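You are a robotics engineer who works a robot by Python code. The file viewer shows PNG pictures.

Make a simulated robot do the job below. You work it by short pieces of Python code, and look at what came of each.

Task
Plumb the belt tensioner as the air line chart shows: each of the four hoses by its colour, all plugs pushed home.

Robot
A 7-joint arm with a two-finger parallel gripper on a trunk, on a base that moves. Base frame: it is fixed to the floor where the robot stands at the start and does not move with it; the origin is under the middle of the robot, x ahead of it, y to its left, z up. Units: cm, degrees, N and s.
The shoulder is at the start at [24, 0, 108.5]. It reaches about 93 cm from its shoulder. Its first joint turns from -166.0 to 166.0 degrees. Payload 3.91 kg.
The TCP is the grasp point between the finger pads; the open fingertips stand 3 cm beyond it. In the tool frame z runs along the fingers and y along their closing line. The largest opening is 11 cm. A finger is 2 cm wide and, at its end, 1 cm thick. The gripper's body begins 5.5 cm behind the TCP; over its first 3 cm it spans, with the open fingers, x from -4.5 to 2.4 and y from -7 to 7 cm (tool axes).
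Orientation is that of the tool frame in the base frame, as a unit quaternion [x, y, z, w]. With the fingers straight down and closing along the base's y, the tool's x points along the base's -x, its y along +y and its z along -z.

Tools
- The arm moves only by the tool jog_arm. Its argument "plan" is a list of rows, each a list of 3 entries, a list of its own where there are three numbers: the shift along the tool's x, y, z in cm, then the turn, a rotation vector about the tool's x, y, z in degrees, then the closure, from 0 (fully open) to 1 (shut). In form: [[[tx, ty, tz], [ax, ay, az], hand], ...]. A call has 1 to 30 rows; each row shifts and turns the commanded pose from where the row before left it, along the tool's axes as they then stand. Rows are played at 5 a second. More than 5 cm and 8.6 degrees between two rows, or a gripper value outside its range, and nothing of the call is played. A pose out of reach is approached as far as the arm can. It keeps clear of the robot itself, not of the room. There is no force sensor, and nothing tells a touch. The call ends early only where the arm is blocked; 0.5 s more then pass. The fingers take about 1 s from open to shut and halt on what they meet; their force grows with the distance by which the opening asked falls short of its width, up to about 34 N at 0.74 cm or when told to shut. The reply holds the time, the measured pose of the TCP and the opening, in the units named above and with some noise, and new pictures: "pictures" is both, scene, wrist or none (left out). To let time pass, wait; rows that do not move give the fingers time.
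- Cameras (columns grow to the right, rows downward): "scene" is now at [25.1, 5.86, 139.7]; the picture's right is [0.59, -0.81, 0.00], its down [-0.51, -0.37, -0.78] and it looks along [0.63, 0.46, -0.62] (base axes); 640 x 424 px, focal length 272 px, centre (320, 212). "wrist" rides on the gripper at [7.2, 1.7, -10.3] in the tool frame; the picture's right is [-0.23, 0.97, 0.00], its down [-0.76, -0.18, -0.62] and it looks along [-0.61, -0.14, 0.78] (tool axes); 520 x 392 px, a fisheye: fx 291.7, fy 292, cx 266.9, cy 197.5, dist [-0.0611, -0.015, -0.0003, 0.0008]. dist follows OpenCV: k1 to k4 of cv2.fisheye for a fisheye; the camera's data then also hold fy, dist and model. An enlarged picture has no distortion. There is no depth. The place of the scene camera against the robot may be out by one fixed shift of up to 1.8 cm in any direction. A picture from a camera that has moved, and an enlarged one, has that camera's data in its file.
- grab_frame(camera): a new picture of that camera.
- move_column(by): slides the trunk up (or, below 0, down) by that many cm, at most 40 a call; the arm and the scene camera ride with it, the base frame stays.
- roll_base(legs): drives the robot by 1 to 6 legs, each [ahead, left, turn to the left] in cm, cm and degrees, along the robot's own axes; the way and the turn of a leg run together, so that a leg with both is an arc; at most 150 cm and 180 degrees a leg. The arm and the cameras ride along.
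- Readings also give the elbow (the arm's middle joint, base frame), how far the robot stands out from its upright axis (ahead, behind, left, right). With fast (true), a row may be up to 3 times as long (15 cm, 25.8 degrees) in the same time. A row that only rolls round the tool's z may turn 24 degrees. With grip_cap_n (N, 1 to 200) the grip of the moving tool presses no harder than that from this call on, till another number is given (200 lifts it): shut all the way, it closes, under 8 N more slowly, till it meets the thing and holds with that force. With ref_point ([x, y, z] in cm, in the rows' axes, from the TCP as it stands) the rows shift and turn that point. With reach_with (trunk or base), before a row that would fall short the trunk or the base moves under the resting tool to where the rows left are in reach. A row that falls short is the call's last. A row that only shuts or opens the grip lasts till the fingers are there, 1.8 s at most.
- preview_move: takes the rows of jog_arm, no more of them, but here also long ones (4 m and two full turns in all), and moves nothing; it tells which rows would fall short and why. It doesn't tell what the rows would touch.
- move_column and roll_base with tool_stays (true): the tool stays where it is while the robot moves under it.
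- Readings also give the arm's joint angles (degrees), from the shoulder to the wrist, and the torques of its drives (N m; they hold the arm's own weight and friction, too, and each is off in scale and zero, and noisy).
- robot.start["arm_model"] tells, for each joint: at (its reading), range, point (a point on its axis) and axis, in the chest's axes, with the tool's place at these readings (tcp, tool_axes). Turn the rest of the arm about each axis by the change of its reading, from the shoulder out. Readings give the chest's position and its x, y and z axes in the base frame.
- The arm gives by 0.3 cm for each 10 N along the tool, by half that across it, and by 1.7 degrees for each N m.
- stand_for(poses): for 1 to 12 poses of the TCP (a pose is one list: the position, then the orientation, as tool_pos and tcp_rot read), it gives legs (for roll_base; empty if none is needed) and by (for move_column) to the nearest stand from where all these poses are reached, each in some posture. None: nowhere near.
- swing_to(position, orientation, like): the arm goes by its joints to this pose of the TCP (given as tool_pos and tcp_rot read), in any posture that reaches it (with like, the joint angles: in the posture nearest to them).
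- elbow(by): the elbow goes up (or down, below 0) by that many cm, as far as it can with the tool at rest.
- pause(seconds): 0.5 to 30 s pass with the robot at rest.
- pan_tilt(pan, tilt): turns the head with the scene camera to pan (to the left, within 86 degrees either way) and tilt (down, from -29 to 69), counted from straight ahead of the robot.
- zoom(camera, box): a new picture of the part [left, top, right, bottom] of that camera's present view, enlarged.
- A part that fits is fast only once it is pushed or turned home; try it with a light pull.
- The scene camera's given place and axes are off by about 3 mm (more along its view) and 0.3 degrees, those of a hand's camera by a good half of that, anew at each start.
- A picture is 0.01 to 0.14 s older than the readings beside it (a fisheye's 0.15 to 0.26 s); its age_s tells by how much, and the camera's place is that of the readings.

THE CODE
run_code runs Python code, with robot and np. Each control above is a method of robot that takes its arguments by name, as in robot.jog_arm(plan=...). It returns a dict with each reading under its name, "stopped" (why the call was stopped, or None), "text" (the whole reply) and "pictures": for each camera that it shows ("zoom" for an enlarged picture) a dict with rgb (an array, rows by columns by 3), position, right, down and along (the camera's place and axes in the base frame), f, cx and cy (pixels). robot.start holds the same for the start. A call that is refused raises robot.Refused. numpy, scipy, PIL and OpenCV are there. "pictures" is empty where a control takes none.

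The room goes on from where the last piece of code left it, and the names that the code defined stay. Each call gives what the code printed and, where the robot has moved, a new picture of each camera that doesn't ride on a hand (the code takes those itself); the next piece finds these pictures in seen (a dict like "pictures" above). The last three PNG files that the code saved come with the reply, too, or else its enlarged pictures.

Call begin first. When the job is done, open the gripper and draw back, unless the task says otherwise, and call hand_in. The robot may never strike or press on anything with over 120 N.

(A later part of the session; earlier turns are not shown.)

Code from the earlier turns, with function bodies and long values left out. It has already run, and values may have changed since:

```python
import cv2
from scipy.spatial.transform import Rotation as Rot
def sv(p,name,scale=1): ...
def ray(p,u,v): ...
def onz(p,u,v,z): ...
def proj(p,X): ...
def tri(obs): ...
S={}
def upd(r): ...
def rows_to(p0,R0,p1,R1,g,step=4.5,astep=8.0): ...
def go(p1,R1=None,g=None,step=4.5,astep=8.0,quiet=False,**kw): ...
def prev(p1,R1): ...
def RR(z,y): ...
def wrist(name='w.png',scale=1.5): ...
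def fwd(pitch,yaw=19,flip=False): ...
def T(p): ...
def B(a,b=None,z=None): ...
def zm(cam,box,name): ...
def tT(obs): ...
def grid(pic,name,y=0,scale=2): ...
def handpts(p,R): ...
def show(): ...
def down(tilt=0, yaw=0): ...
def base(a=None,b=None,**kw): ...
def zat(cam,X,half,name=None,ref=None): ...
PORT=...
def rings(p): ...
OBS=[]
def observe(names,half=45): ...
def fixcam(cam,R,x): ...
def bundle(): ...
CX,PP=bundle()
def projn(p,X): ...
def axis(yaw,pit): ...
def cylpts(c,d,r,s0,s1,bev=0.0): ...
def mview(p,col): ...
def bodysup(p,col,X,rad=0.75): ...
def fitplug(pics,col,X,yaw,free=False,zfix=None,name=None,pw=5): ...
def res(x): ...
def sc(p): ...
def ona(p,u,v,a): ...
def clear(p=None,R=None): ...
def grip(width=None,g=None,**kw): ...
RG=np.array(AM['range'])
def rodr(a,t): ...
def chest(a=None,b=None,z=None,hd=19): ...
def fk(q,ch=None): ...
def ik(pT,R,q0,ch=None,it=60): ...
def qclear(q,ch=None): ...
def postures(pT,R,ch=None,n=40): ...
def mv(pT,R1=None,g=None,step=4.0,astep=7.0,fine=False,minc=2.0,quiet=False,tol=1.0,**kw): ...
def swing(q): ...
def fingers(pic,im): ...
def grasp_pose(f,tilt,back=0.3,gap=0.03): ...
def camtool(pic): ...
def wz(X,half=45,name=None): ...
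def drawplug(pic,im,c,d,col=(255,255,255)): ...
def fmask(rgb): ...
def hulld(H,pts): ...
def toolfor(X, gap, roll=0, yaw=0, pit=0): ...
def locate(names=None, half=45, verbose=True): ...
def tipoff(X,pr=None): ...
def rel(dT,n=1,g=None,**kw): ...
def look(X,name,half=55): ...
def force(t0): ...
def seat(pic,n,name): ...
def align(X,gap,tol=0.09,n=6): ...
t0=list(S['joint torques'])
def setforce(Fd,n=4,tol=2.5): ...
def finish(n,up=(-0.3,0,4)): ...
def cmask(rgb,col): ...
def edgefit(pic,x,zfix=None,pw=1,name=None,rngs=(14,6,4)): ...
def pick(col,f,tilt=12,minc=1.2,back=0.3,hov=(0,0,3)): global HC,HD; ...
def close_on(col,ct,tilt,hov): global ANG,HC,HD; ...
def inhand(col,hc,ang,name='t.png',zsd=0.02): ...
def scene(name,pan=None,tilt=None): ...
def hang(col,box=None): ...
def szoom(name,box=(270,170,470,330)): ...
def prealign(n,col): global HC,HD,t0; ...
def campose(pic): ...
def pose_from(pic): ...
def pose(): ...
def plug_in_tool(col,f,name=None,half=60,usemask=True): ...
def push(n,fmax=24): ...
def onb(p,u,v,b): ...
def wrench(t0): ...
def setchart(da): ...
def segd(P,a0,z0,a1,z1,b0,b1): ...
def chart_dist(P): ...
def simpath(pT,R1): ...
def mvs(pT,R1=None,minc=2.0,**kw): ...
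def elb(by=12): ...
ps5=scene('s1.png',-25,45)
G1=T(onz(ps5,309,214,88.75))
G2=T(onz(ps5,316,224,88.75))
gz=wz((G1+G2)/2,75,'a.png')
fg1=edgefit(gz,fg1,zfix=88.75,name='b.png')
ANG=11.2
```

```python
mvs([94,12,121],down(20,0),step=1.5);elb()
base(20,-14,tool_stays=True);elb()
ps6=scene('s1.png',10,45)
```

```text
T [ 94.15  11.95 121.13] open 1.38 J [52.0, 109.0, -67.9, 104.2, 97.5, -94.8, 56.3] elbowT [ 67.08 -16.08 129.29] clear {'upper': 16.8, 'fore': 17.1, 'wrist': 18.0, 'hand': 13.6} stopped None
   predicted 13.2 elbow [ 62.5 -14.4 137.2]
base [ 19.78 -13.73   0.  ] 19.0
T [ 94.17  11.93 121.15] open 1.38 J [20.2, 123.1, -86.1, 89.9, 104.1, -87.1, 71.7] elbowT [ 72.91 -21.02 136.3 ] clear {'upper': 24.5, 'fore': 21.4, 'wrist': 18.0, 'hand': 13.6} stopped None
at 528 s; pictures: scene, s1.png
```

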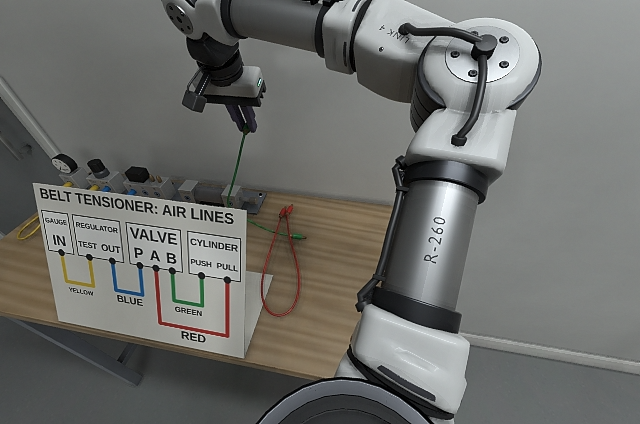

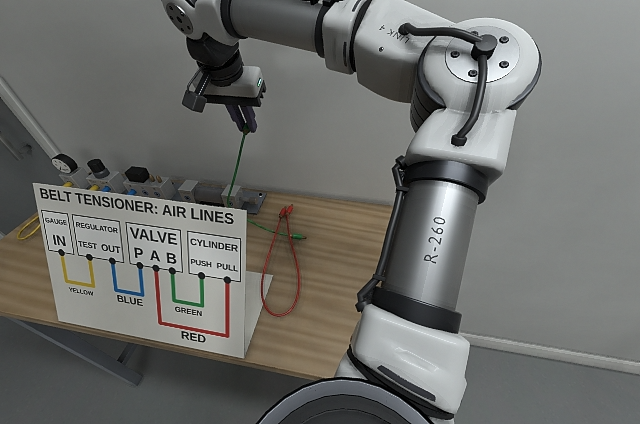

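```python
print(T(onz(ps6,297,237,88.75)),T(onz(ps6,283,212,88.75)),T(onz(ps6,289,210,88.75)))
mvs([92,6,131],down(35,0),step=1.0,astep=4);szoom('s1.png',(200,140,380,330))
mvs([92,4,136],down(42,0),step=1.0,astep=4);szoom('s2.png',(200,140,380,330))
mvs([92,4,142],down(48,0),step=1.0,astep=4);upd(robot.pause(seconds=1));szoom('s3.png',(200,140,380,330))
```

```text
[91.63  2.33 88.75] [100.42   8.75  88.75] [101.56   7.18  88.75]
T [ 91.96   6.   130.94] open 1.38 J [28.9, 115.9, -62.6, 99.2, 86.7, -101.7, 72.3] elbowT [ 73.01 -26.58 133.38] clear {'upper': 26.2, 'fore': 25.7, 'wrist': 22.5, 'hand': 18.6} stopped None
   predicted 14.0 elbow [ 70.  -27.2 137.8]
T [ 92.04   4.19 136.16] open 1.38 J [32.1, 119.3, -58.5, 98.8, 83.6, -101.4, 69.4] elbowT [ 71.11 -27.59 135.93] clear {'upper': 27.4, 'fore': 28.9, 'wrist': 26.2, 'hand': 21.8} stopped None
   predicted 18.9 elbow [ 71.2 -27.9 135.8]
T [ 91.93   4.1  141.98] open 1.38 J [29.6, 120.8, -53.7, 93.9, 78.5, -104.2, 65.3] elbowT [ 71.08 -26.55 136.81] clear {'upper': 27.2, 'fore': 31.2, 'wrist': 30.9, 'hand': 26.3} stopped None
   predicted 22.2 elbow [ 69.8 -26.9 138.3]
at 537 s; pictures: scene, s1.png, s2.png, s3.png
```

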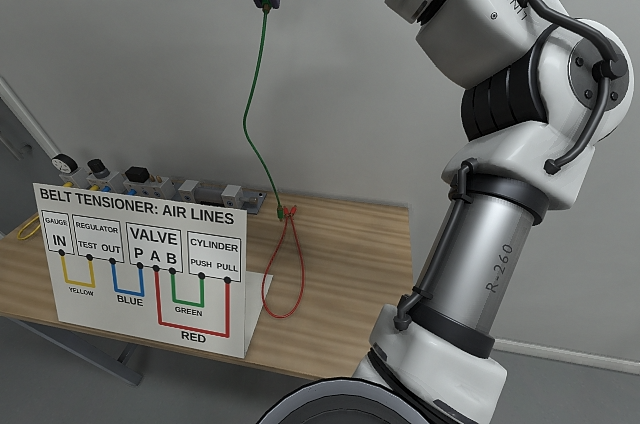

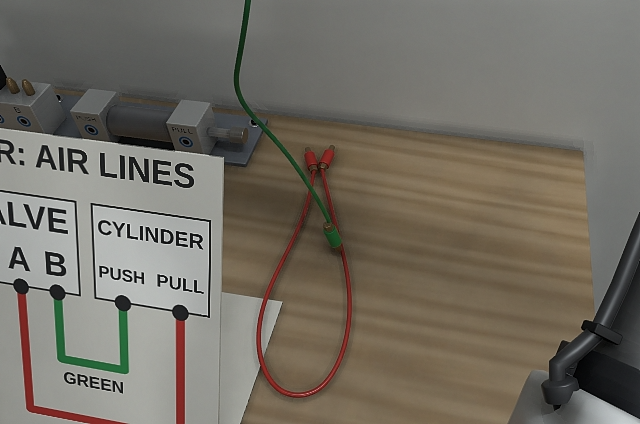

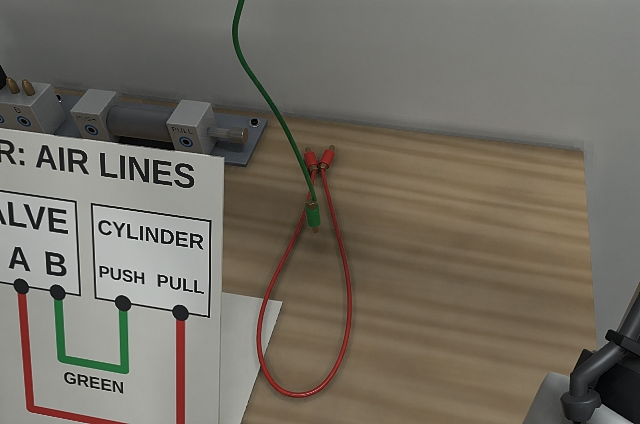

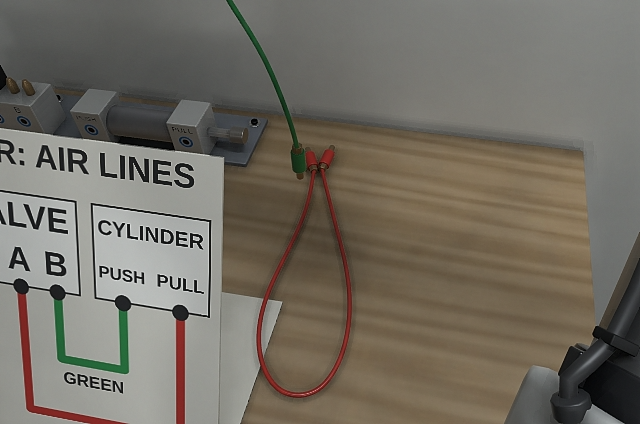

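```python
mvs([91,22,139],down(45,0),step=1.0);elb()
base(20,22,tool_stays=True);elb()
upd(robot.pause(seconds=6))
scene('s1.png',0,40)
mvs([91,25,131],down(36,0),step=1.0,astep=4);elb();scene('s2.png')
mvs([92,32,122],down(25,0),step=1.0,astep=4);elb();scene('s3.png')
```

```text
T [ 91.16  22.12 139.16] open 1.38 J [-2.3, 121.1, -67.9, 75.6, 69.3, -108.3, 71.2] elbowT [ 73.79  -9.4  136.08] clear {'upper': 18.4, 'fore': 21.4, 'wrist': 28.3, 'hand': 24.1} stopped None
   predicted 20.0 elbow [ 72.9 -10.3 137.7]
base [19.68 21.05  0.  ] 18.8
T [ 91.24  21.47 139.1 ] open 1.38 J [47.3, 103.8, -38.2, 105.0, 77.1, -112.0, 51.2] elbowT [ 68.84  -2.46 127.76] clear {'upper': 9.6, 'fore': 11.9, 'wrist': 28.5, 'hand': 24.2} stopped None
T [ 91.04  25.12 130.94] open 1.38 J [56.6, 112.6, -54.4, 110.5, 92.8, -95.4, 60.2] elbowT [ 64.34  -4.24 132.24] clear {'upper': 14.9, 'fore': 17.7, 'wrist': 22.0, 'hand': 18.1} stopped None
   predicted 18.2 elbow [ 60.1  -4.  136.8]
T [ 92.15  32.2  121.92] open 1.38 J [44.4, 110.0, -66.1, 109.3, 93.4, -95.6, 68.1] elbowT [ 69.88   0.04 130.44] clear {'upper': 10.4, 'fore': 12.8, 'wrist': 16.5, 'hand': 12.3} stopped None
   predicted 12.3 elbow [ 65.5   0.7 136.9]
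at 566 s; pictures: scene, s1.png, s2.png, s3.png
```

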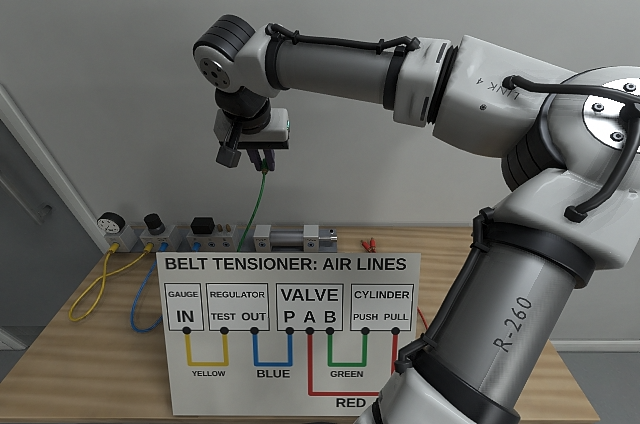

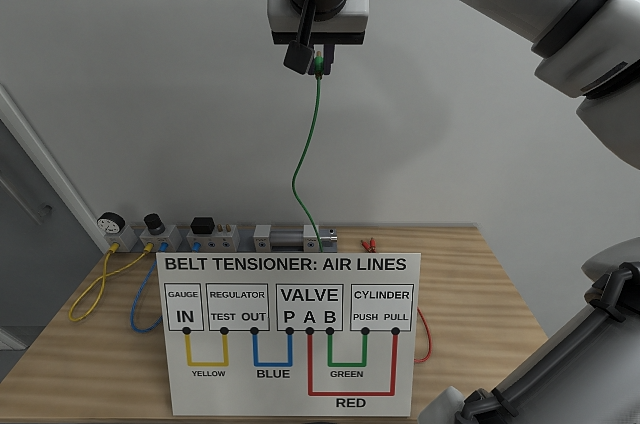

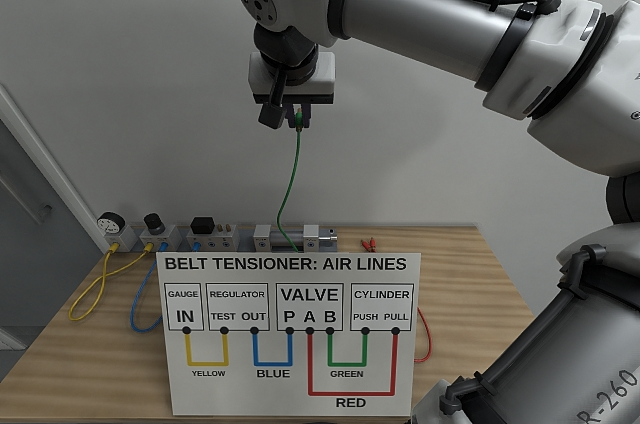

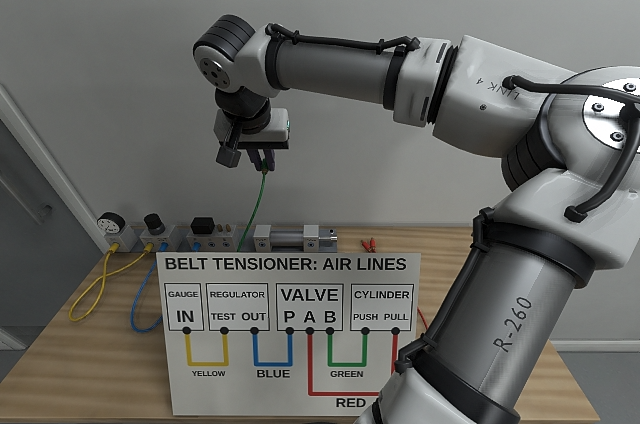

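```python
def ik_j2(pT,R,j2,ch,q0):
    q=np.array(q0,float);q[1]=j2;p1=B(pT);R1=R.as_matrix();idx=[0,2,3,4,5,6]
    for k in range(80):
        p,Rm,pts,ax=fk(q,ch);e=np.r_[p1-p,30*Rot.from_matrix(R1@Rm.T).as_rotvec()]
        if np.linalg.norm(e)<0.02:return q
        J=np.r_[np.cross(ax,p-pts).T,30*ax.T][:,idx];dq=np.degrees(J.T@np.linalg.solve(J@J.T+np.eye(6)*4,e))
        q[idx]+=dq*min(1,20/np.abs(dq).max());q=np.clip(q,RG[:,0],RG[:,1])
def fore(q,ch):
    p,Rm,pts,ax=fk(q,ch);t=np.linspace(0,1,30)[:,None];sh,e,wv=T(pts[1]),T(pts[3]),T(pts[5])
    return round(min(chart_dist(sh+(e-sh)*t).min()-6,chart_dist(e+(wv-e)*t).min()-4.5),1)
for n in('A','B','PUSH','PULL'):
    tp,tR=toolfor(PORT[n],2.0);s_=n+' '
    for bb in(-15,0,15,30,45,60,75,90):
        o=[]
        for j2 in(122,108):
            ch=chest(23,bb);q=ik_j2(tp,tR,j2,ch,[50,j2,-105,95,100,-65,40]);o.append(None if q is None else float(fore(q,ch)))
        s_+=f' {bb}:{o}'
    print(s_)
```

```text
A  -15:[None, None] 0:[None, 3.9] 15:[7.4, 3.4] 30:[7.4, 4.0] 45:[5.9, 3.8] 60:[3.9, 1.3] 75:[3.1, 0.1] 90:[5.4, 2.6]
B  -15:[None, None] 0:[None, 3.6] 15:[7.6, 3.4] 30:[7.1, 4.4] 45:[5.4, 3.0] 60:[3.6, 0.9] 75:[2.7, -0.0] 90:[4.0, 0.9]
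PUSH  -15:[None, 4.3] 0:[7.3, 3.7] 15:[7.4, 3.9] 30:[6.1, 4.0] 45:[4.1, 1.4] 60:[2.9, 0.2] 75:[2.7, -0.2] 90:[None, 0.2]
PULL  -15:[7.2, 7.2] 0:[7.5, 6.9] 15:[6.3, 4.3] 30:[4.3, 1.6] 45:[2.9, 0.2] 60:[2.6, -0.2] 75:[None, 0.2] 90:[None, None]
at 566 s; pictures: none, as the robot has not moved
```

```python
def elb(by=12,thr=117):
    if S['joint angles'][1]<thr:upd(robot.elbow(by=by))
def crawl(pT,R1=None,seg=5.0,step=1.5,minc=2.0):
    p,R=pose();p=T(p);R1=R if R1 is None else R1;pT=np.array(pT,float);rv=(R.inv()*R1).as_rotvec()
    n=int(max(1,np.ceil(np.linalg.norm(pT-p)/seg),np.ceil(np.degrees(np.linalg.norm(rv))/20)))
    for i in range(1,n+1):
        elb();mvs(p+(pT-p)*i/n,R*Rot.from_rotvec(rv*i/n),step=step,astep=5,minc=minc,quiet=True)
    elb();show()
base(23,23,tool_stays=True);elb()
crawl([94,42,112],down(14,0))
crawl([93,47.6,101],down(11,0))
upd(robot.pause(seconds=0.5));w=wrist()
```

```text
base [23.16 23.06  0.  ] 18.9
T [ 92.01  32.11 122.02] open 1.38 J [56.5, 123.3, -69.1, 115.6, 105.8, -81.6, 67.0] elbowT [ 66.3    0.42 137.49] clear {'upper': 15.6, 'fore': 19.6, 'wrist': 16.5, 'hand': 12.4} stopped None
T [ 94.24  42.28 112.27] open 1.38 J [33.5, 123.4, -90.8, 107.0, 108.4, -75.5, 73.0] elbowT [ 74.24   9.44 136.41] clear {'upper': 11.9, 'fore': 16.3, 'wrist': 13.9, 'hand': 8.3} stopped None
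T [ 93.1   47.74 100.99] open 1.38 J [18.4, 123.5, -110.6, 106.4, 107.5, -61.4, 80.1] elbowT [ 77.23  16.42 135.2 ] clear {'upper': 10.2, 'fore': 10.6, 'wrist': 10.8, 'hand': 6.4} stopped None
at 581 s; pictures: scene, w.png
```

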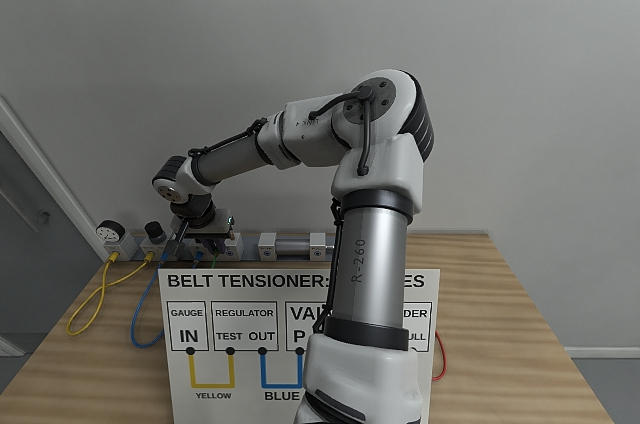

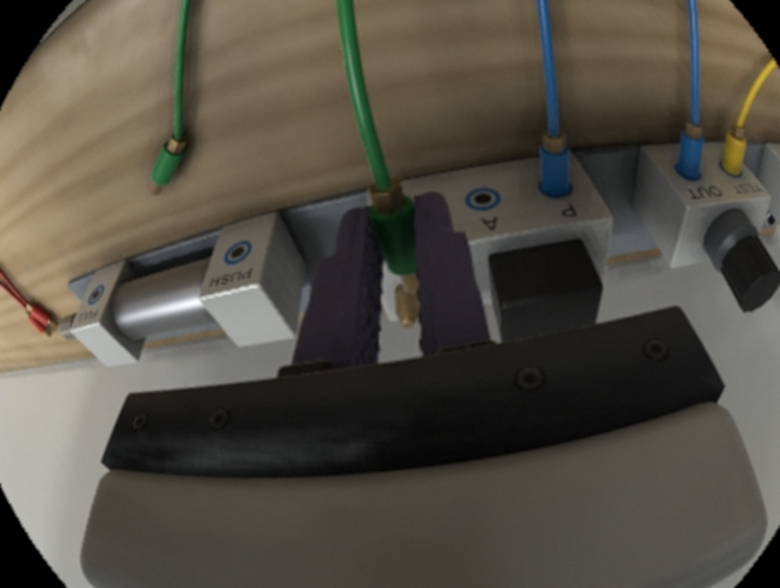

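```python
observe(['A','PUSH','PULL'])
tp,tR=toolfor(PORT['B'],2.0,pit=-1.1);print(tp)
crawl(tp,tR,seg=4)
observe(['A','PUSH','PULL'])
for o in OBS[-6:]:print(o['n'],ona(fixcam(o['cam'],o['R'],CX),o['u'],o['v'],98.1))
HD=np.array([-np.cos(np.radians(ANG)),0,np.sin(np.radians(ANG))])
prealign('B','green');show()
```

```text
[('A', 16.2), ('PUSH', 12.3), ('PULL', 8.2)]
[92.7  47.63 94.5 ]
T [92.68 47.75 94.4 ] open 1.38 J [11.9, 123.7, -123.1, 107.9, 104.6, -50.7, 84.4] elbowT [ 78.12  19.61 135.  ] clear {'upper': 9.8, 'fore': 7.7, 'wrist': 9.2, 'hand': 9.2} stopped None
[('A', 14.2), ('PUSH', 7.2), ('PULL', 2.4)]
A [98.1  51.29 91.89]
PUSH [98.1  37.34 91.93]
PULL [98.1  23.91 91.96]
A [98.1  51.37 91.89]
PUSH [98.1  37.43 91.89]
PULL [98.1  24.07 91.89]
in hand [-0.21 -0.04  2.61] score 0.96
rings ['A', 'PUSH', 'PULL'] shift [-0.09  0.14  0.1 ] rot [-0.05 -0.01 -0.01] rms 0.002
tip - port [-2.14  0.14  0.04] axis [1.   0.   0.01] read [92.7  47.72 94.4 ]
tip - port [-0.48 -0.11 -0.04] axis [1. 0. 0.] read [94.33 47.38 94.43]
tip - port [-0.5  -0.    0.07] axis [1. 0. 0.] read [94.31 47.41 94.53]
tip - port [-0.5  -0.    0.07] axis [1. 0. 0.] read [94.3  47.41 94.54]
torq [0.97, 18.18, 8.64, -0.77, -0.2, 0.09, 0.04] open 1.38
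T [94.3  47.41 94.54] open 1.38 J [14.4, 119.1, -118.9, 105.0, 101.6, -55.3, 82.8] elbowT [ 79.32  17.81 132.37] clear {'upper': 7.9, 'fore': 8.7, 'wrist': 11.1, 'hand': 10.7} stopped None
at 589 s; pictures: scene, g2.png, k1.png
```

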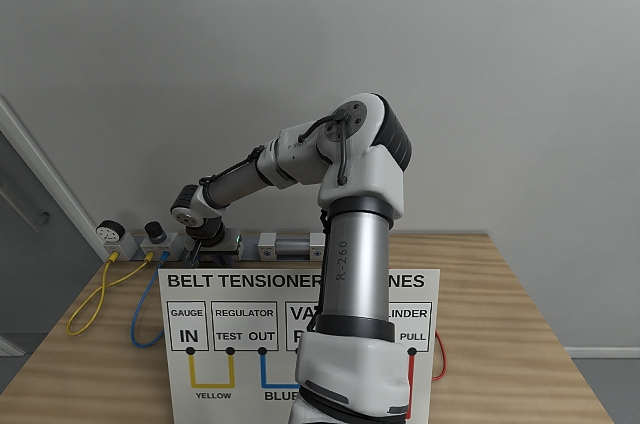

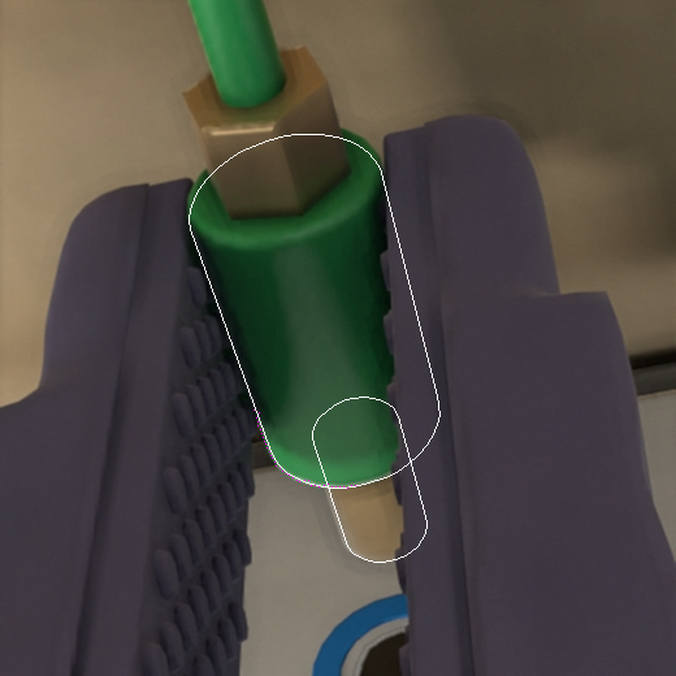

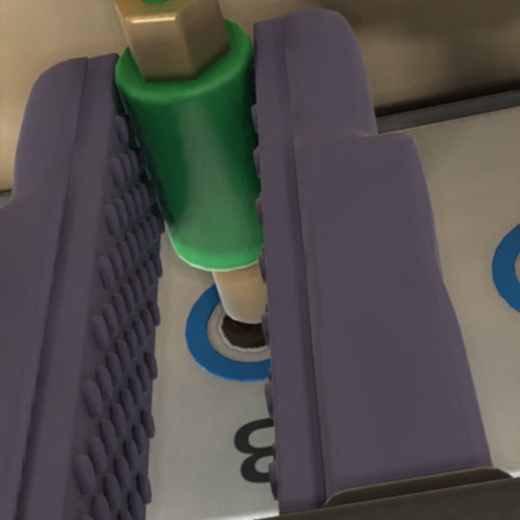

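```python
def guard():
    global t0
    c=clear()
    if min(c['upper'],c['fore'])<4.5:
        ta=np.array(S['joint torques']);upd(robot.elbow(by=5));upd(robot.pause(seconds=0.5));t0=list(np.array(t0)+np.array(S['joint torques'])-ta);print('elbow raised',clear())
_rel=rel
def rel(dT,n=1,g=None,**kw):
    guard();return _rel(dT,n,g,**kw)
PORT['B'][1]=47.53
t,F=push('B');show()
if t[0]>1.3: k2=finish('B',(-0.5,0,4))
```

```text
0 tip [-0.03  0.06  0.  ] F [-0.13  0.05  0.78] 1.38
1 tip [ 0.4  -0.03 -0.12] F [3.3  2.96 2.42] 1.38
2 tip [ 0.72 -0.03 -0.11] F [3.8 5.1 2.1] 1.38
3 tip [ 0.84 -0.03 -0.1 ] F [9.05 5.58 2.95] 1.38
4 tip [ 0.98 -0.03 -0.12] F [13.43  6.16  3.55] 1.38
5 tip [ 1.34 -0.03 -0.09] F [12.3   4.34  3.39] 1.38
elbow raised {'upper': np.float64(7.7), 'fore': np.float64(9.8), 'wrist': np.float64(13.3), 'hand': np.float64(12.5)}
6 tip [ 1.41 -0.03 -0.09] F [19.08  6.69  3.25] 1.38
7 tip [ 1.43 -0.02 -0.11] F [27.36  9.21  3.32] 1.38
tip - port [ 1.44 -0.02 -0.11] axis [ 1.   -0.   -0.03] read [96.49 47.59 94.34]
torq [3.5, 25.38, 10.66, -11.85, -5.15, 3.29, -0.19] open 1.38
T [96.49 47.59 94.34] open 1.38 J [13.9, 115.8, -118.0, 99.0, 104.0, -59.0, 77.3] elbowT [ 80.21  18.08 130.89] clear {'upper': 6.8, 'fore': 9.8, 'wrist': 13.8, 'hand': 12.7} stopped None
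tip - port [ 1.41 -0.03 -0.06] axis [ 1.   -0.    0.01] read [96.3  47.4  94.37]
torq [-2.34, 17.74, 10.24, 2.96, 1.15, 0.36, 0.01] open 1.38
pull [-6.93  3.87  4.65]
rest [3.71 6.24 3.68]
opening 2.56
elbow raised {'upper': np.float64(7.9), 'fore': np.float64(9.6), 'wrist': np.float64(13.1), 'hand': np.float64(12.6)}
T [95.88 47.48 98.4 ] open 2.56 J [17.1, 118.0, -112.1, 101.9, 103.3, -62.2, 78.7] elbowT [ 79.25  16.49 132.32] clear {'upper': 7.9, 'fore': 10.7, 'wrist': 12.9, 'hand': 9.9} stopped None
at 610 s; pictures: scene, k3.png, k1.png, k2.png
```

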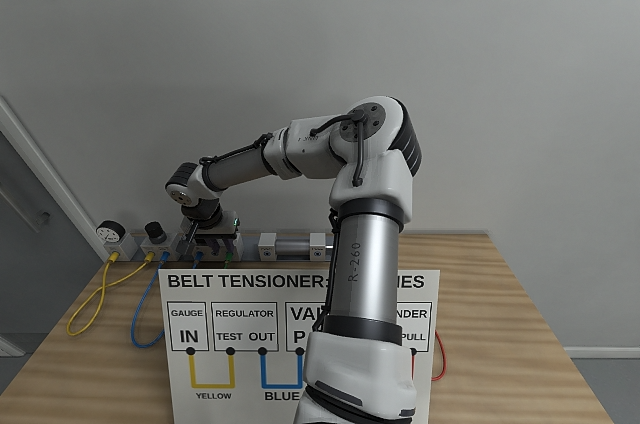

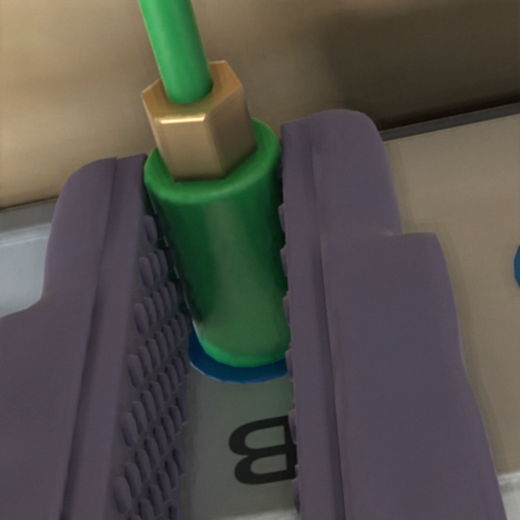

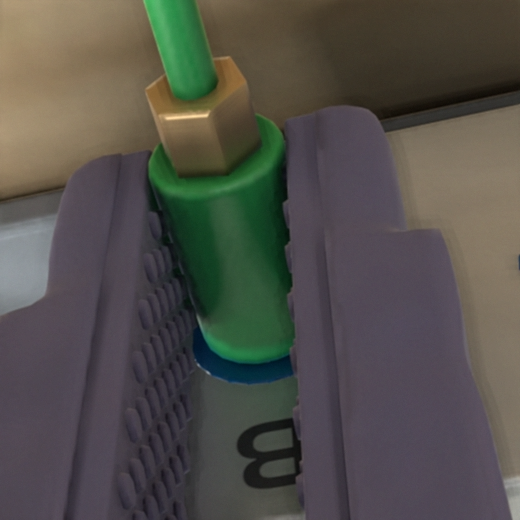

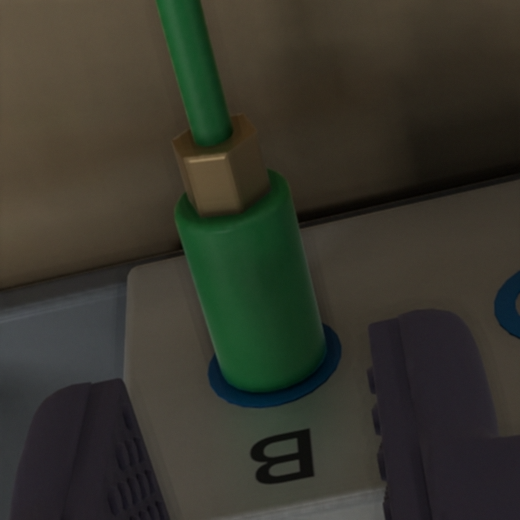

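```python
w=fixcam(wrist(),pose()[1],CX)
m=cmask(w['rgb'],'green');m[:,200:]=0;dt_=cv2.distanceTransform(m,cv2.DIST_L2,5);j=np.unravel_index(np.argmax(dt_),dt_.shape);X=T(onz(w,j[1],j[0],88.75));print(X)
crawl([94,38,99],down(10,-30))
upd(robot.pause(seconds=0.5))
gz=wz(X,70,'a.png')
fg2=fitplug([gz],'green',X,-50,pw=2,zfix=88.75);fg2=edgefit(gz,fg2,zfix=88.75,name='b.png')
```

```text
[91.79 33.72 88.75]
T [94.14 38.18 98.81] open 2.56 J [30.0, 120.1, -108.9, 110.5, 103.4, -65.7, 104.4] elbowT [ 76.57   9.87 133.35] clear {'upper': 9.4, 'fore': 10.1, 'wrist': 12.2, 'hand': 9.9} stopped None
green fit [ 91.72  33.61  88.75 -54.71  -7.38] rms 0.029
edge fit [ 91.72  33.6   88.66 -53.5    0.27] med 0.001
at 614 s; pictures: scene, w.png, a.png, b.png
```

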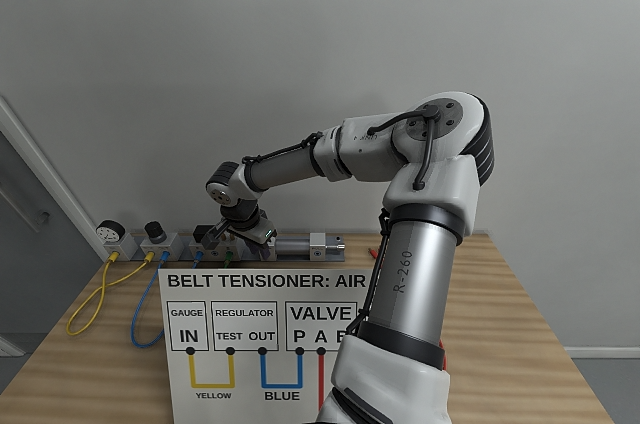

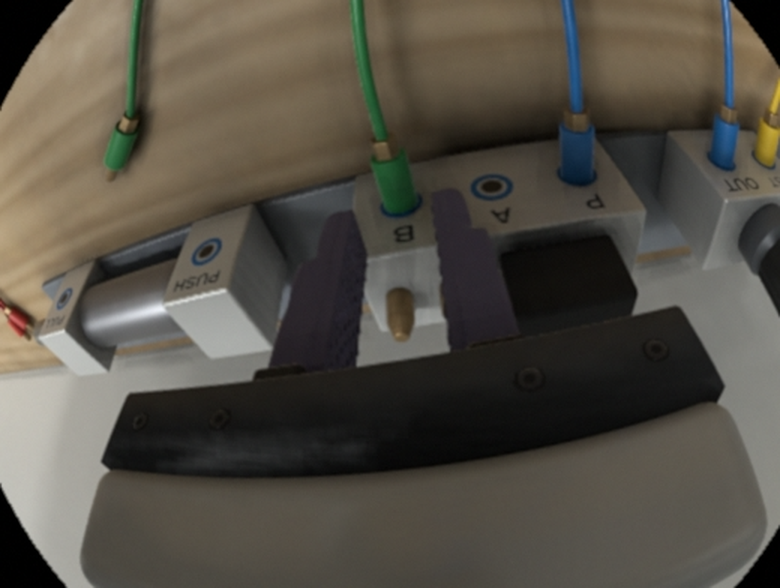

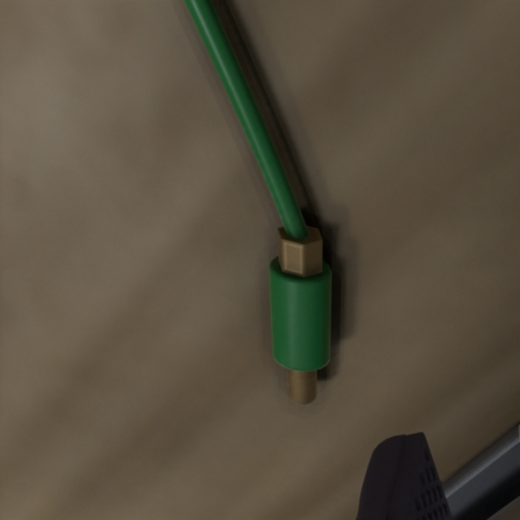

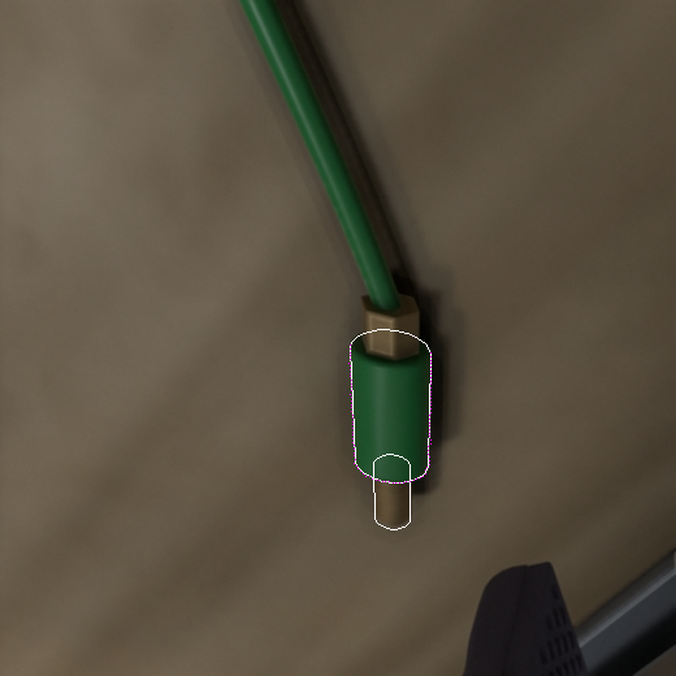

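```python
def pick(col,f,tilt=12,minc=2.0,back=0.3,hov=(0,0,3)):
    gp,gR,e=grasp_pose(np.r_[f[:2],88.72,f[3:]],tilt,back)
    crawl(gp+hov,gR,step=2.5,minc=minc)
    f,ct,dt=plug_in_tool(col,f)
    gp,gR,e=grasp_pose(np.r_[f[:2],88.72,f[3:]],tilt,back)
    elb();mvs(gp+[0,0,1.5],gR,minc=minc,step=1.5,quiet=True)
    f,ct,dt=plug_in_tool(col,f)
    gp,gR,e=grasp_pose(np.r_[f[:2],88.72,f[3:]],tilt,back)
    mvs(gp,gR,minc=minc,step=1.0)
    f,ct,dt=plug_in_tool(col,f,'g1.png')
    if abs(ct[1])>0.45 or not 2.2<ct[2]<2.85: raise Exception('plug not well placed')
    close_on(col,ct,tilt-0.5*f[4]-0.3,hov)
pick('green',fg2)
tp,tR=toolfor(PORT['PUSH'],2.0);crawl(tp,tR)
prealign('PUSH','green');show()
```

```text
T [91.32 34.18 94.19] open 2.56 J [28.9, 123.2, -118.7, 116.3, 101.7, -60.1, 130.6] elbowT [ 76.15  10.72 134.78] clear {'upper': 10.3, 'fore': 7.2, 'wrist': 9.3, 'hand': 8.4} stopped None
green fit [ 91.65  33.63  88.75 -55.51  -8.49] rms 0.025
edge fit [ 91.62  33.64  88.67 -53.14   0.22] med 0.001
   in tool [0.44 0.04 5.61] yaw 0.5 ang 11.6
green fit [ 91.67  33.66  88.74 -54.72  -6.22] rms 0.02
edge fit [ 91.67  33.67  88.7  -53.32  -0.65] med 0.0
   in tool [ 0.07 -0.13  3.99] yaw -0.2 ang 12.5
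T [91.29 34.37 91.26] open 2.56 J [29.7, 115.6, -116.9, 115.7, 94.2, -64.5, 133.9] elbowT [ 77.63   9.23 130.87] clear {'upper': 7.4, 'fore': 6.0, 'wrist': 9.8, 'hand': 7.7} stopped None
   predicted 6.1 elbow [ 77.4  10.4 132.1]
green fit [ 91.69  33.66  88.75 -54.44  -6.63] rms 0.02
edge fit [ 91.72  33.59  88.62 -53.41  -0.91] med 0.005
   in tool [-0.23 -0.    2.68] yaw 0.1 ang 13.2
opening 1.36
in hand [-0.24 -0.03  2.64] score 0.81
open 1.36
T [92.86 37.7  94.44] open 1.35 J [29.1, 123.7, -118.2, 117.1, 97.5, -49.8, 81.0] elbowT [ 75.54  10.61 134.88] clear {'upper': 10.6, 'fore': 6.9, 'wrist': 9.0, 'hand': 6.4} stopped None
in hand [-0.23 -0.04  2.64] score 0.96
rings ['A', 'PULL'] shift [-0.02  0.12  0.01] rot [0.05 0.   0.06] rms 0.001
tip - port [-1.99  0.28  0.07] axis [ 1.  0. -0.] read [92.86 37.69 94.44]
tip - port [-0.41  0.03  0.07] axis [ 1.  0. -0.] read [94.33 37.51 94.44]
tip - port [-0.43  0.04  0.08] axis [ 1.  0. -0.] read [94.33 37.51 94.43]
torq [0.56, 17.37, 8.43, -0.81, -0.12, 0.1, -0.01] open 1.35
T [94.33 37.51 94.43] open 1.35 J [30.3, 120.5, -116.0, 114.3, 96.8, -52.9, 78.5] elbowT [ 76.38   9.29 133.14] clear {'upper': 9.3, 'fore': 7.6, 'wrist': 10.5, 'hand': 7.9} stopped None
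at 633 s; pictures: scene, g1.png, g2.png, k1.png
```

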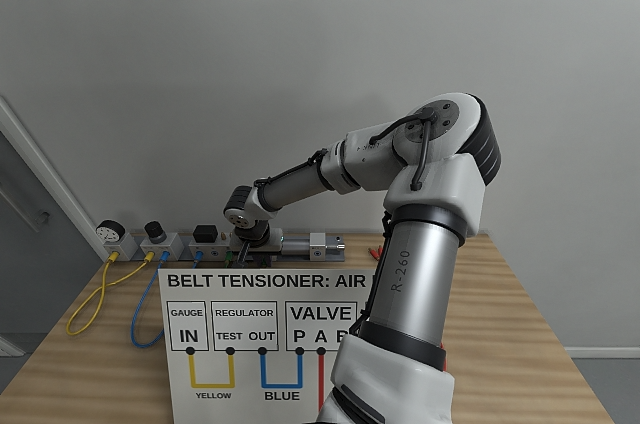

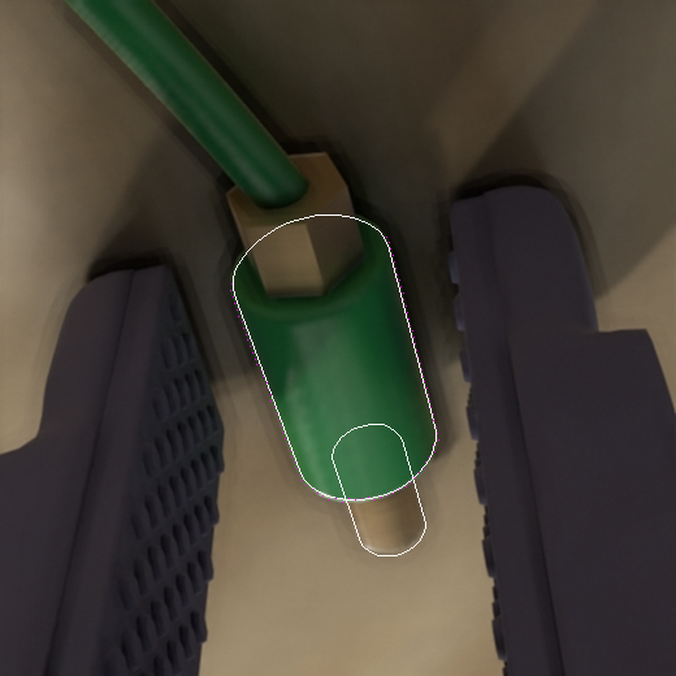

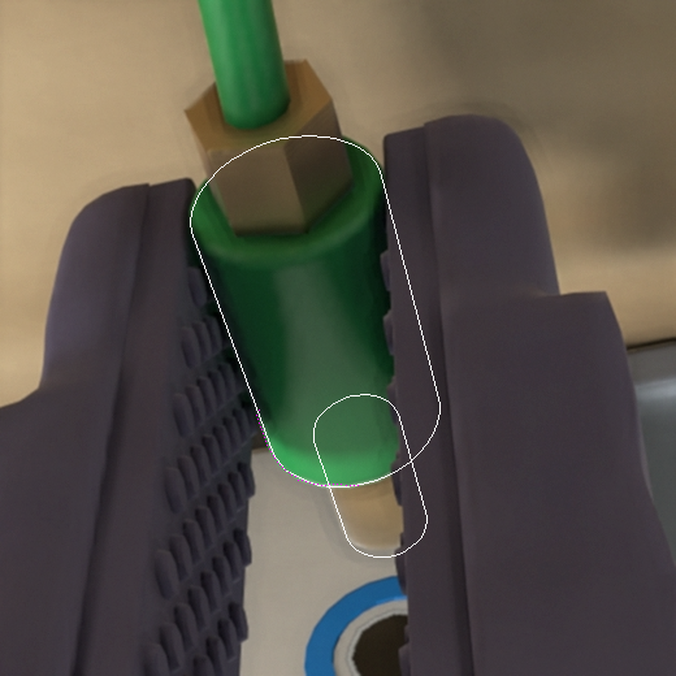

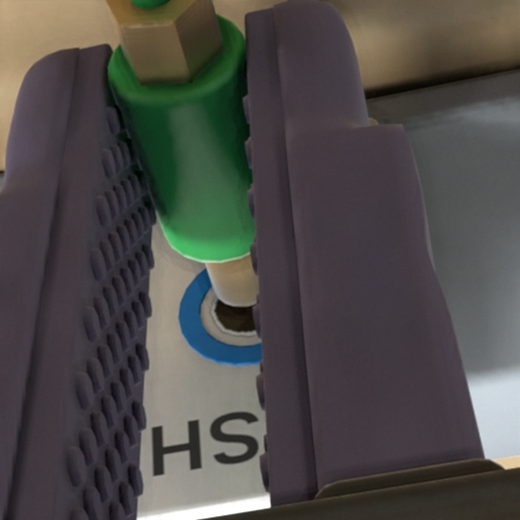

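```python
t,F=push('PUSH');show()
if t[0]>1.3: k2=finish('PUSH',(-0.3,0,4))
```

```text
0 tip [0.01 0.06 0.04] F [ 0.2  -0.02 -1.05] 1.35
1 tip [ 0.34  0.02 -0.04] F [1.22 1.28 2.78] 1.35
2 tip [ 0.77  0.01 -0.04] F [4.3  1.2  2.12] 1.35
3 tip [ 0.9   0.01 -0.04] F [9.   1.3  2.92] 1.35
4 tip [ 1.01  0.   -0.04] F [13.72  1.71  2.64] 1.35
5 tip [ 1.45 -0.   -0.05] F [12.49  2.31  2.89] 1.35
6 tip [ 1.45  0.   -0.05] F [20.51  3.46  3.82] 1.35
elbow raised {'upper': np.float64(7.6), 'fore': np.float64(8.3), 'wrist': np.float64(13.1), 'hand': np.float64(10.1)}
7 tip [ 1.47 -0.03 -0.07] F [27.4   4.47  2.33] 1.35
tip - port [ 1.48 -0.03 -0.07] axis [ 1.    0.   -0.03] read [96.3  37.51 94.4 ]
torq [3.23, 23.25, 12.24, -12.5, -5.42, 2.52, -0.12] open 1.35
T [96.3  37.51 94.4 ] open 1.35 J [30.9, 114.4, -112.7, 108.9, 96.5, -58.9, 74.1] elbowT [ 77.75   8.33 130.45] clear {'upper': 7.2, 'fore': 8.4, 'wrist': 13.2, 'hand': 10.1} stopped None
tip - port [ 1.46 -0.02 -0.04] axis [1. 0. 0.] read [96.15 37.41 94.39]
torq [-0.67, 16.87, 10.45, 2.9, 0.9, -0.16, 0.03] open 1.35
pull [-7.96  1.53  6.15]
rest [2.3  2.05 5.18]
opening 2.52
T [96.04 37.29 98.54] open 2.52 J [36.3, 109.4, -100.4, 111.2, 92.4, -70.1, 74.6] elbowT [ 76.67   5.67 127.71] clear {'upper': 5.6, 'fore': 7.7, 'wrist': 12.7, 'hand': 9.9} stopped None
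at 651 s; pictures: scene, k3.png, k1.png, k2.png
```

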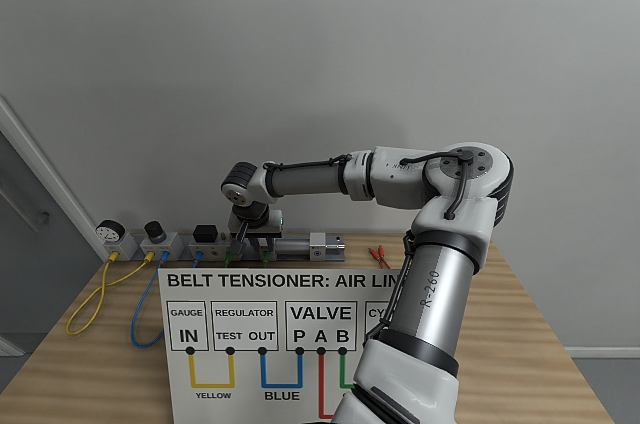

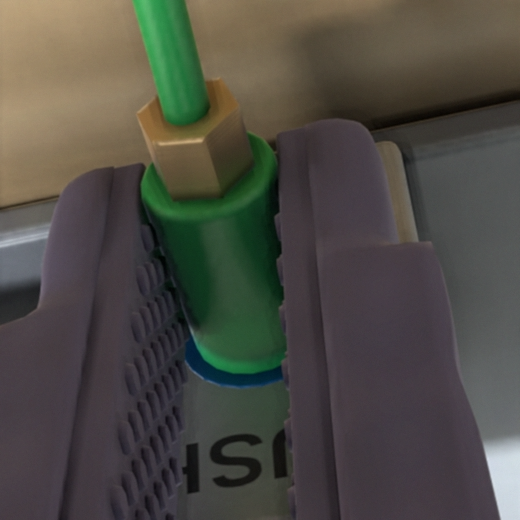

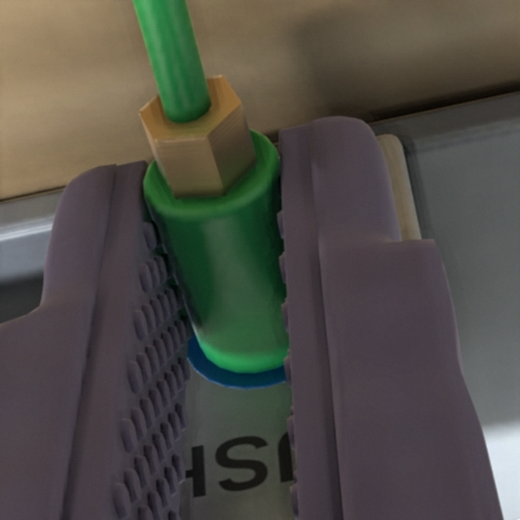

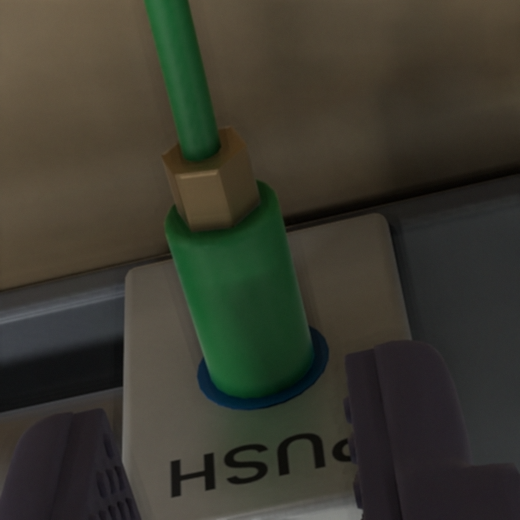

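```python
crawl([96,30,112],down(8,0),seg=7,step=3)
base(23,2);elb()
crawl([99,7,99],down(10,0),seg=7,step=3)
upd(robot.pause(seconds=0.5));w=fixcam(wrist(),pose()[1],CX)
rz=wz([100,7.5,88.7],70,'a.png')
```

```text
T [ 96.04  30.08 111.78] open 2.52 J [48.8, 119.4, -88.1, 106.2, 112.0, -79.2, 56.9] elbowT [ 70.56   1.56 134.33] clear {'upper': 12.2, 'fore': 14.7, 'wrist': 16.5, 'hand': 11.0} stopped None
base [22.81  2.19  0.  ] 18.9
T [ 95.89   8.68 111.77] open 2.52 J [48.8, 119.5, -88.1, 106.2, 112.0, -79.2, 56.9] elbowT [ 70.27 -19.63 134.45] clear {'upper': 17.7, 'fore': 17.4, 'wrist': 16.3, 'hand': 10.8} stopped None
T [99.26  7.09 98.99] open 2.52 J [41.1, 122.8, -113.5, 106.3, 109.5, -55.4, 55.3] elbowT [ 72.32 -16.16 134.79] clear {'upper': 16.4, 'fore': 12.8, 'wrist': 16.6, 'hand': 12.8} stopped None
at 663 s; pictures: scene, w.png, a.png
```

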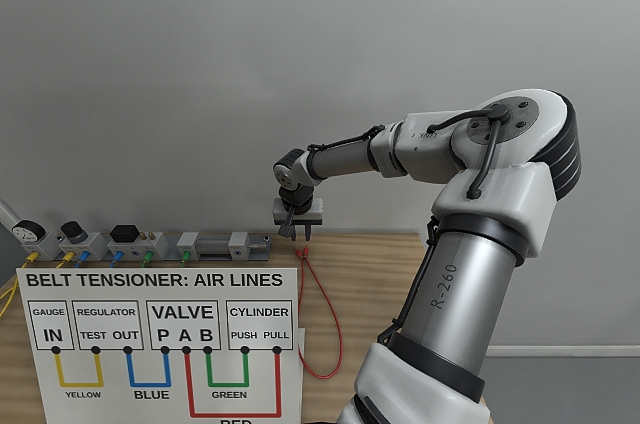

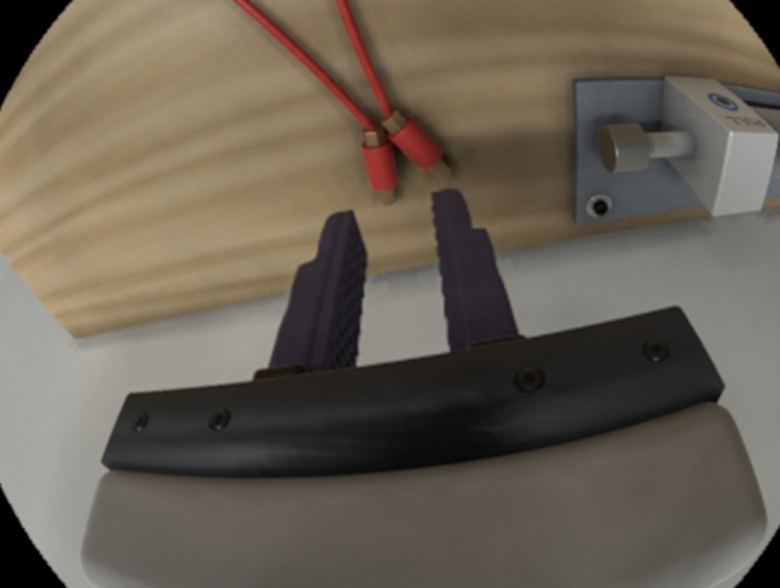

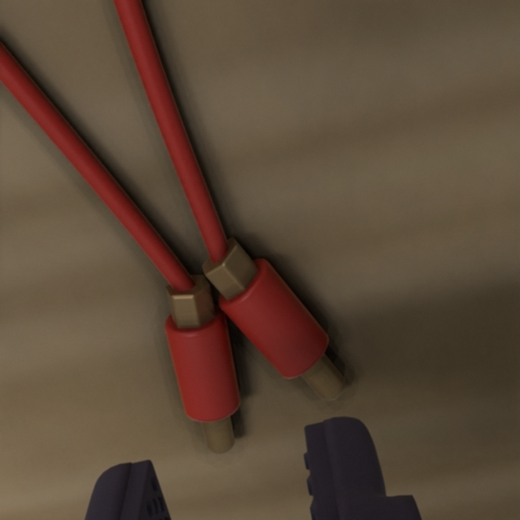

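```python
for uv in ((185,285),(100,180),(0,52)):print('R',T(onz(rz,*uv,88.4)))
for uv in ((300,70),(240,4)):print('Rw',T(onz(w,uv[0]/1.5,uv[1]/1.5,88.3)))
for uv in ((218,255),(170,125),(128,5)):print('L',T(onz(rz,*uv,88.4)))
print(T(onz(rz,275,320,88.75)),T(onz(rz,202,370,88.75)))
ps7=szoom('s1.png',(260,230,380,400))
```

```text
R [99.33  5.93 88.4 ]
R [96.65  4.8  88.4 ]
R [93.99  3.74 88.4 ]
Rw [95.33  3.55 88.3 ]
Rw [90.96  2.02 88.3 ]
L [98.83  6.86 88.4 ]
L [95.98  6.56 88.4 ]
L [93.85  6.38 88.4 ]
[100.53   7.84  88.75] [101.4    5.8   88.75]
at 663 s; pictures: s1.png
```

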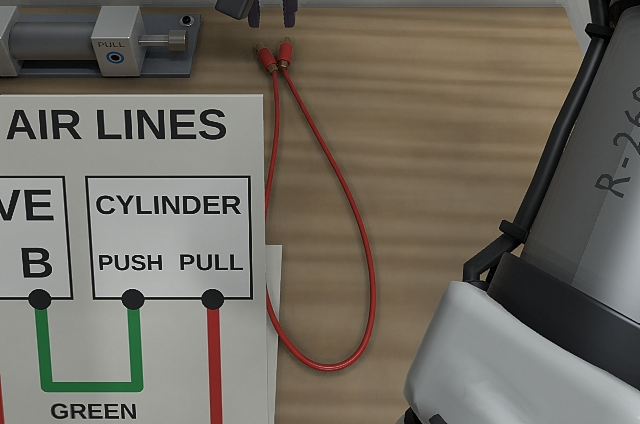

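```python
grip(1.7)
crawl([93,3.15,94.5],down(0,21),step=2.5)
upd(robot.pause(seconds=0.5));h1=wz([93,3.1,88.3],60,'a.png')
m=cmask(h1['rgb'],'red');ys,xs=np.nonzero(m);P=np.array([T(onz(h1,x,y,88.28)) for x,y in zip(xs[::15],ys[::15])]);k=(abs(P[:,0]-93)<0.5)&(P[:,1]<4.7);bb=float(np.median(P[k,1]));print('strand b',bb)
mvs([93,bb,92.2],step=1.5,quiet=True);upd(robot.pause(seconds=0.5));elb()
mvs([93,bb,91.12],step=1.0);upd(robot.pause(seconds=0.5));wz([93,bb,88.3],60,'a.png')
grip(0.15)
mvs([91,-3.5,91.6],down(0,10),step=0.8,astep=4)
grip(2.6);rel([0,0,3],2)
crawl([98,3,98],down(10,10),step=3)
upd(robot.pause(seconds=0.5));w=fixcam(wrist(),pose()[1],CX);ps7=szoom('s1.png',(260,230,380,400))
```

```text
opening 1.76
T [93.1   3.18 94.43] open 1.76 J [44.5, 123.7, -119.7, 112.1, 116.7, -53.5, 27.9] elbowT [ 71.01 -17.9  134.6 ] clear {'upper': 17.3, 'fore': 11.2, 'wrist': 13.9, 'hand': 10.4} stopped None
strand b 3.2010113435451055
T [93.13  3.26 91.34] open 1.76 J [45.7, 115.7, -117.7, 111.6, 107.7, -56.4, 32.5] elbowT [ 72.12 -19.72 130.62] clear {'upper': 16.6, 'fore': 10.7, 'wrist': 14.0, 'hand': 11.8} stopped None
   predicted 10.7 elbow [ 72.5 -18.6 132. ]
opening 0.42
T [91.04 -3.63 91.58] open 0.42 J [60.2, 107.9, -109.5, 115.1, 99.2, -64.9, 39.5] elbowT [ 67.31 -26.71 126.64] clear {'upper': 18.3, 'fore': 13.2, 'wrist': 14.2, 'hand': 12.1} stopped None
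   predicted 10.9 elbow [ 68.  -22.8 132.3]
opening 2.62
T [98.07  3.25 97.73] open 2.62 J [49.0, 118.3, -110.0, 109.3, 105.2, -56.1, 43.2] elbowT [ 70.57 -20.48 132.75] clear {'upper': 17.6, 'fore': 13.1, 'wrist': 15.5, 'hand': 11.9} stopped None
at 682 s; pictures: scene, a.png, w.png, s1.png
```

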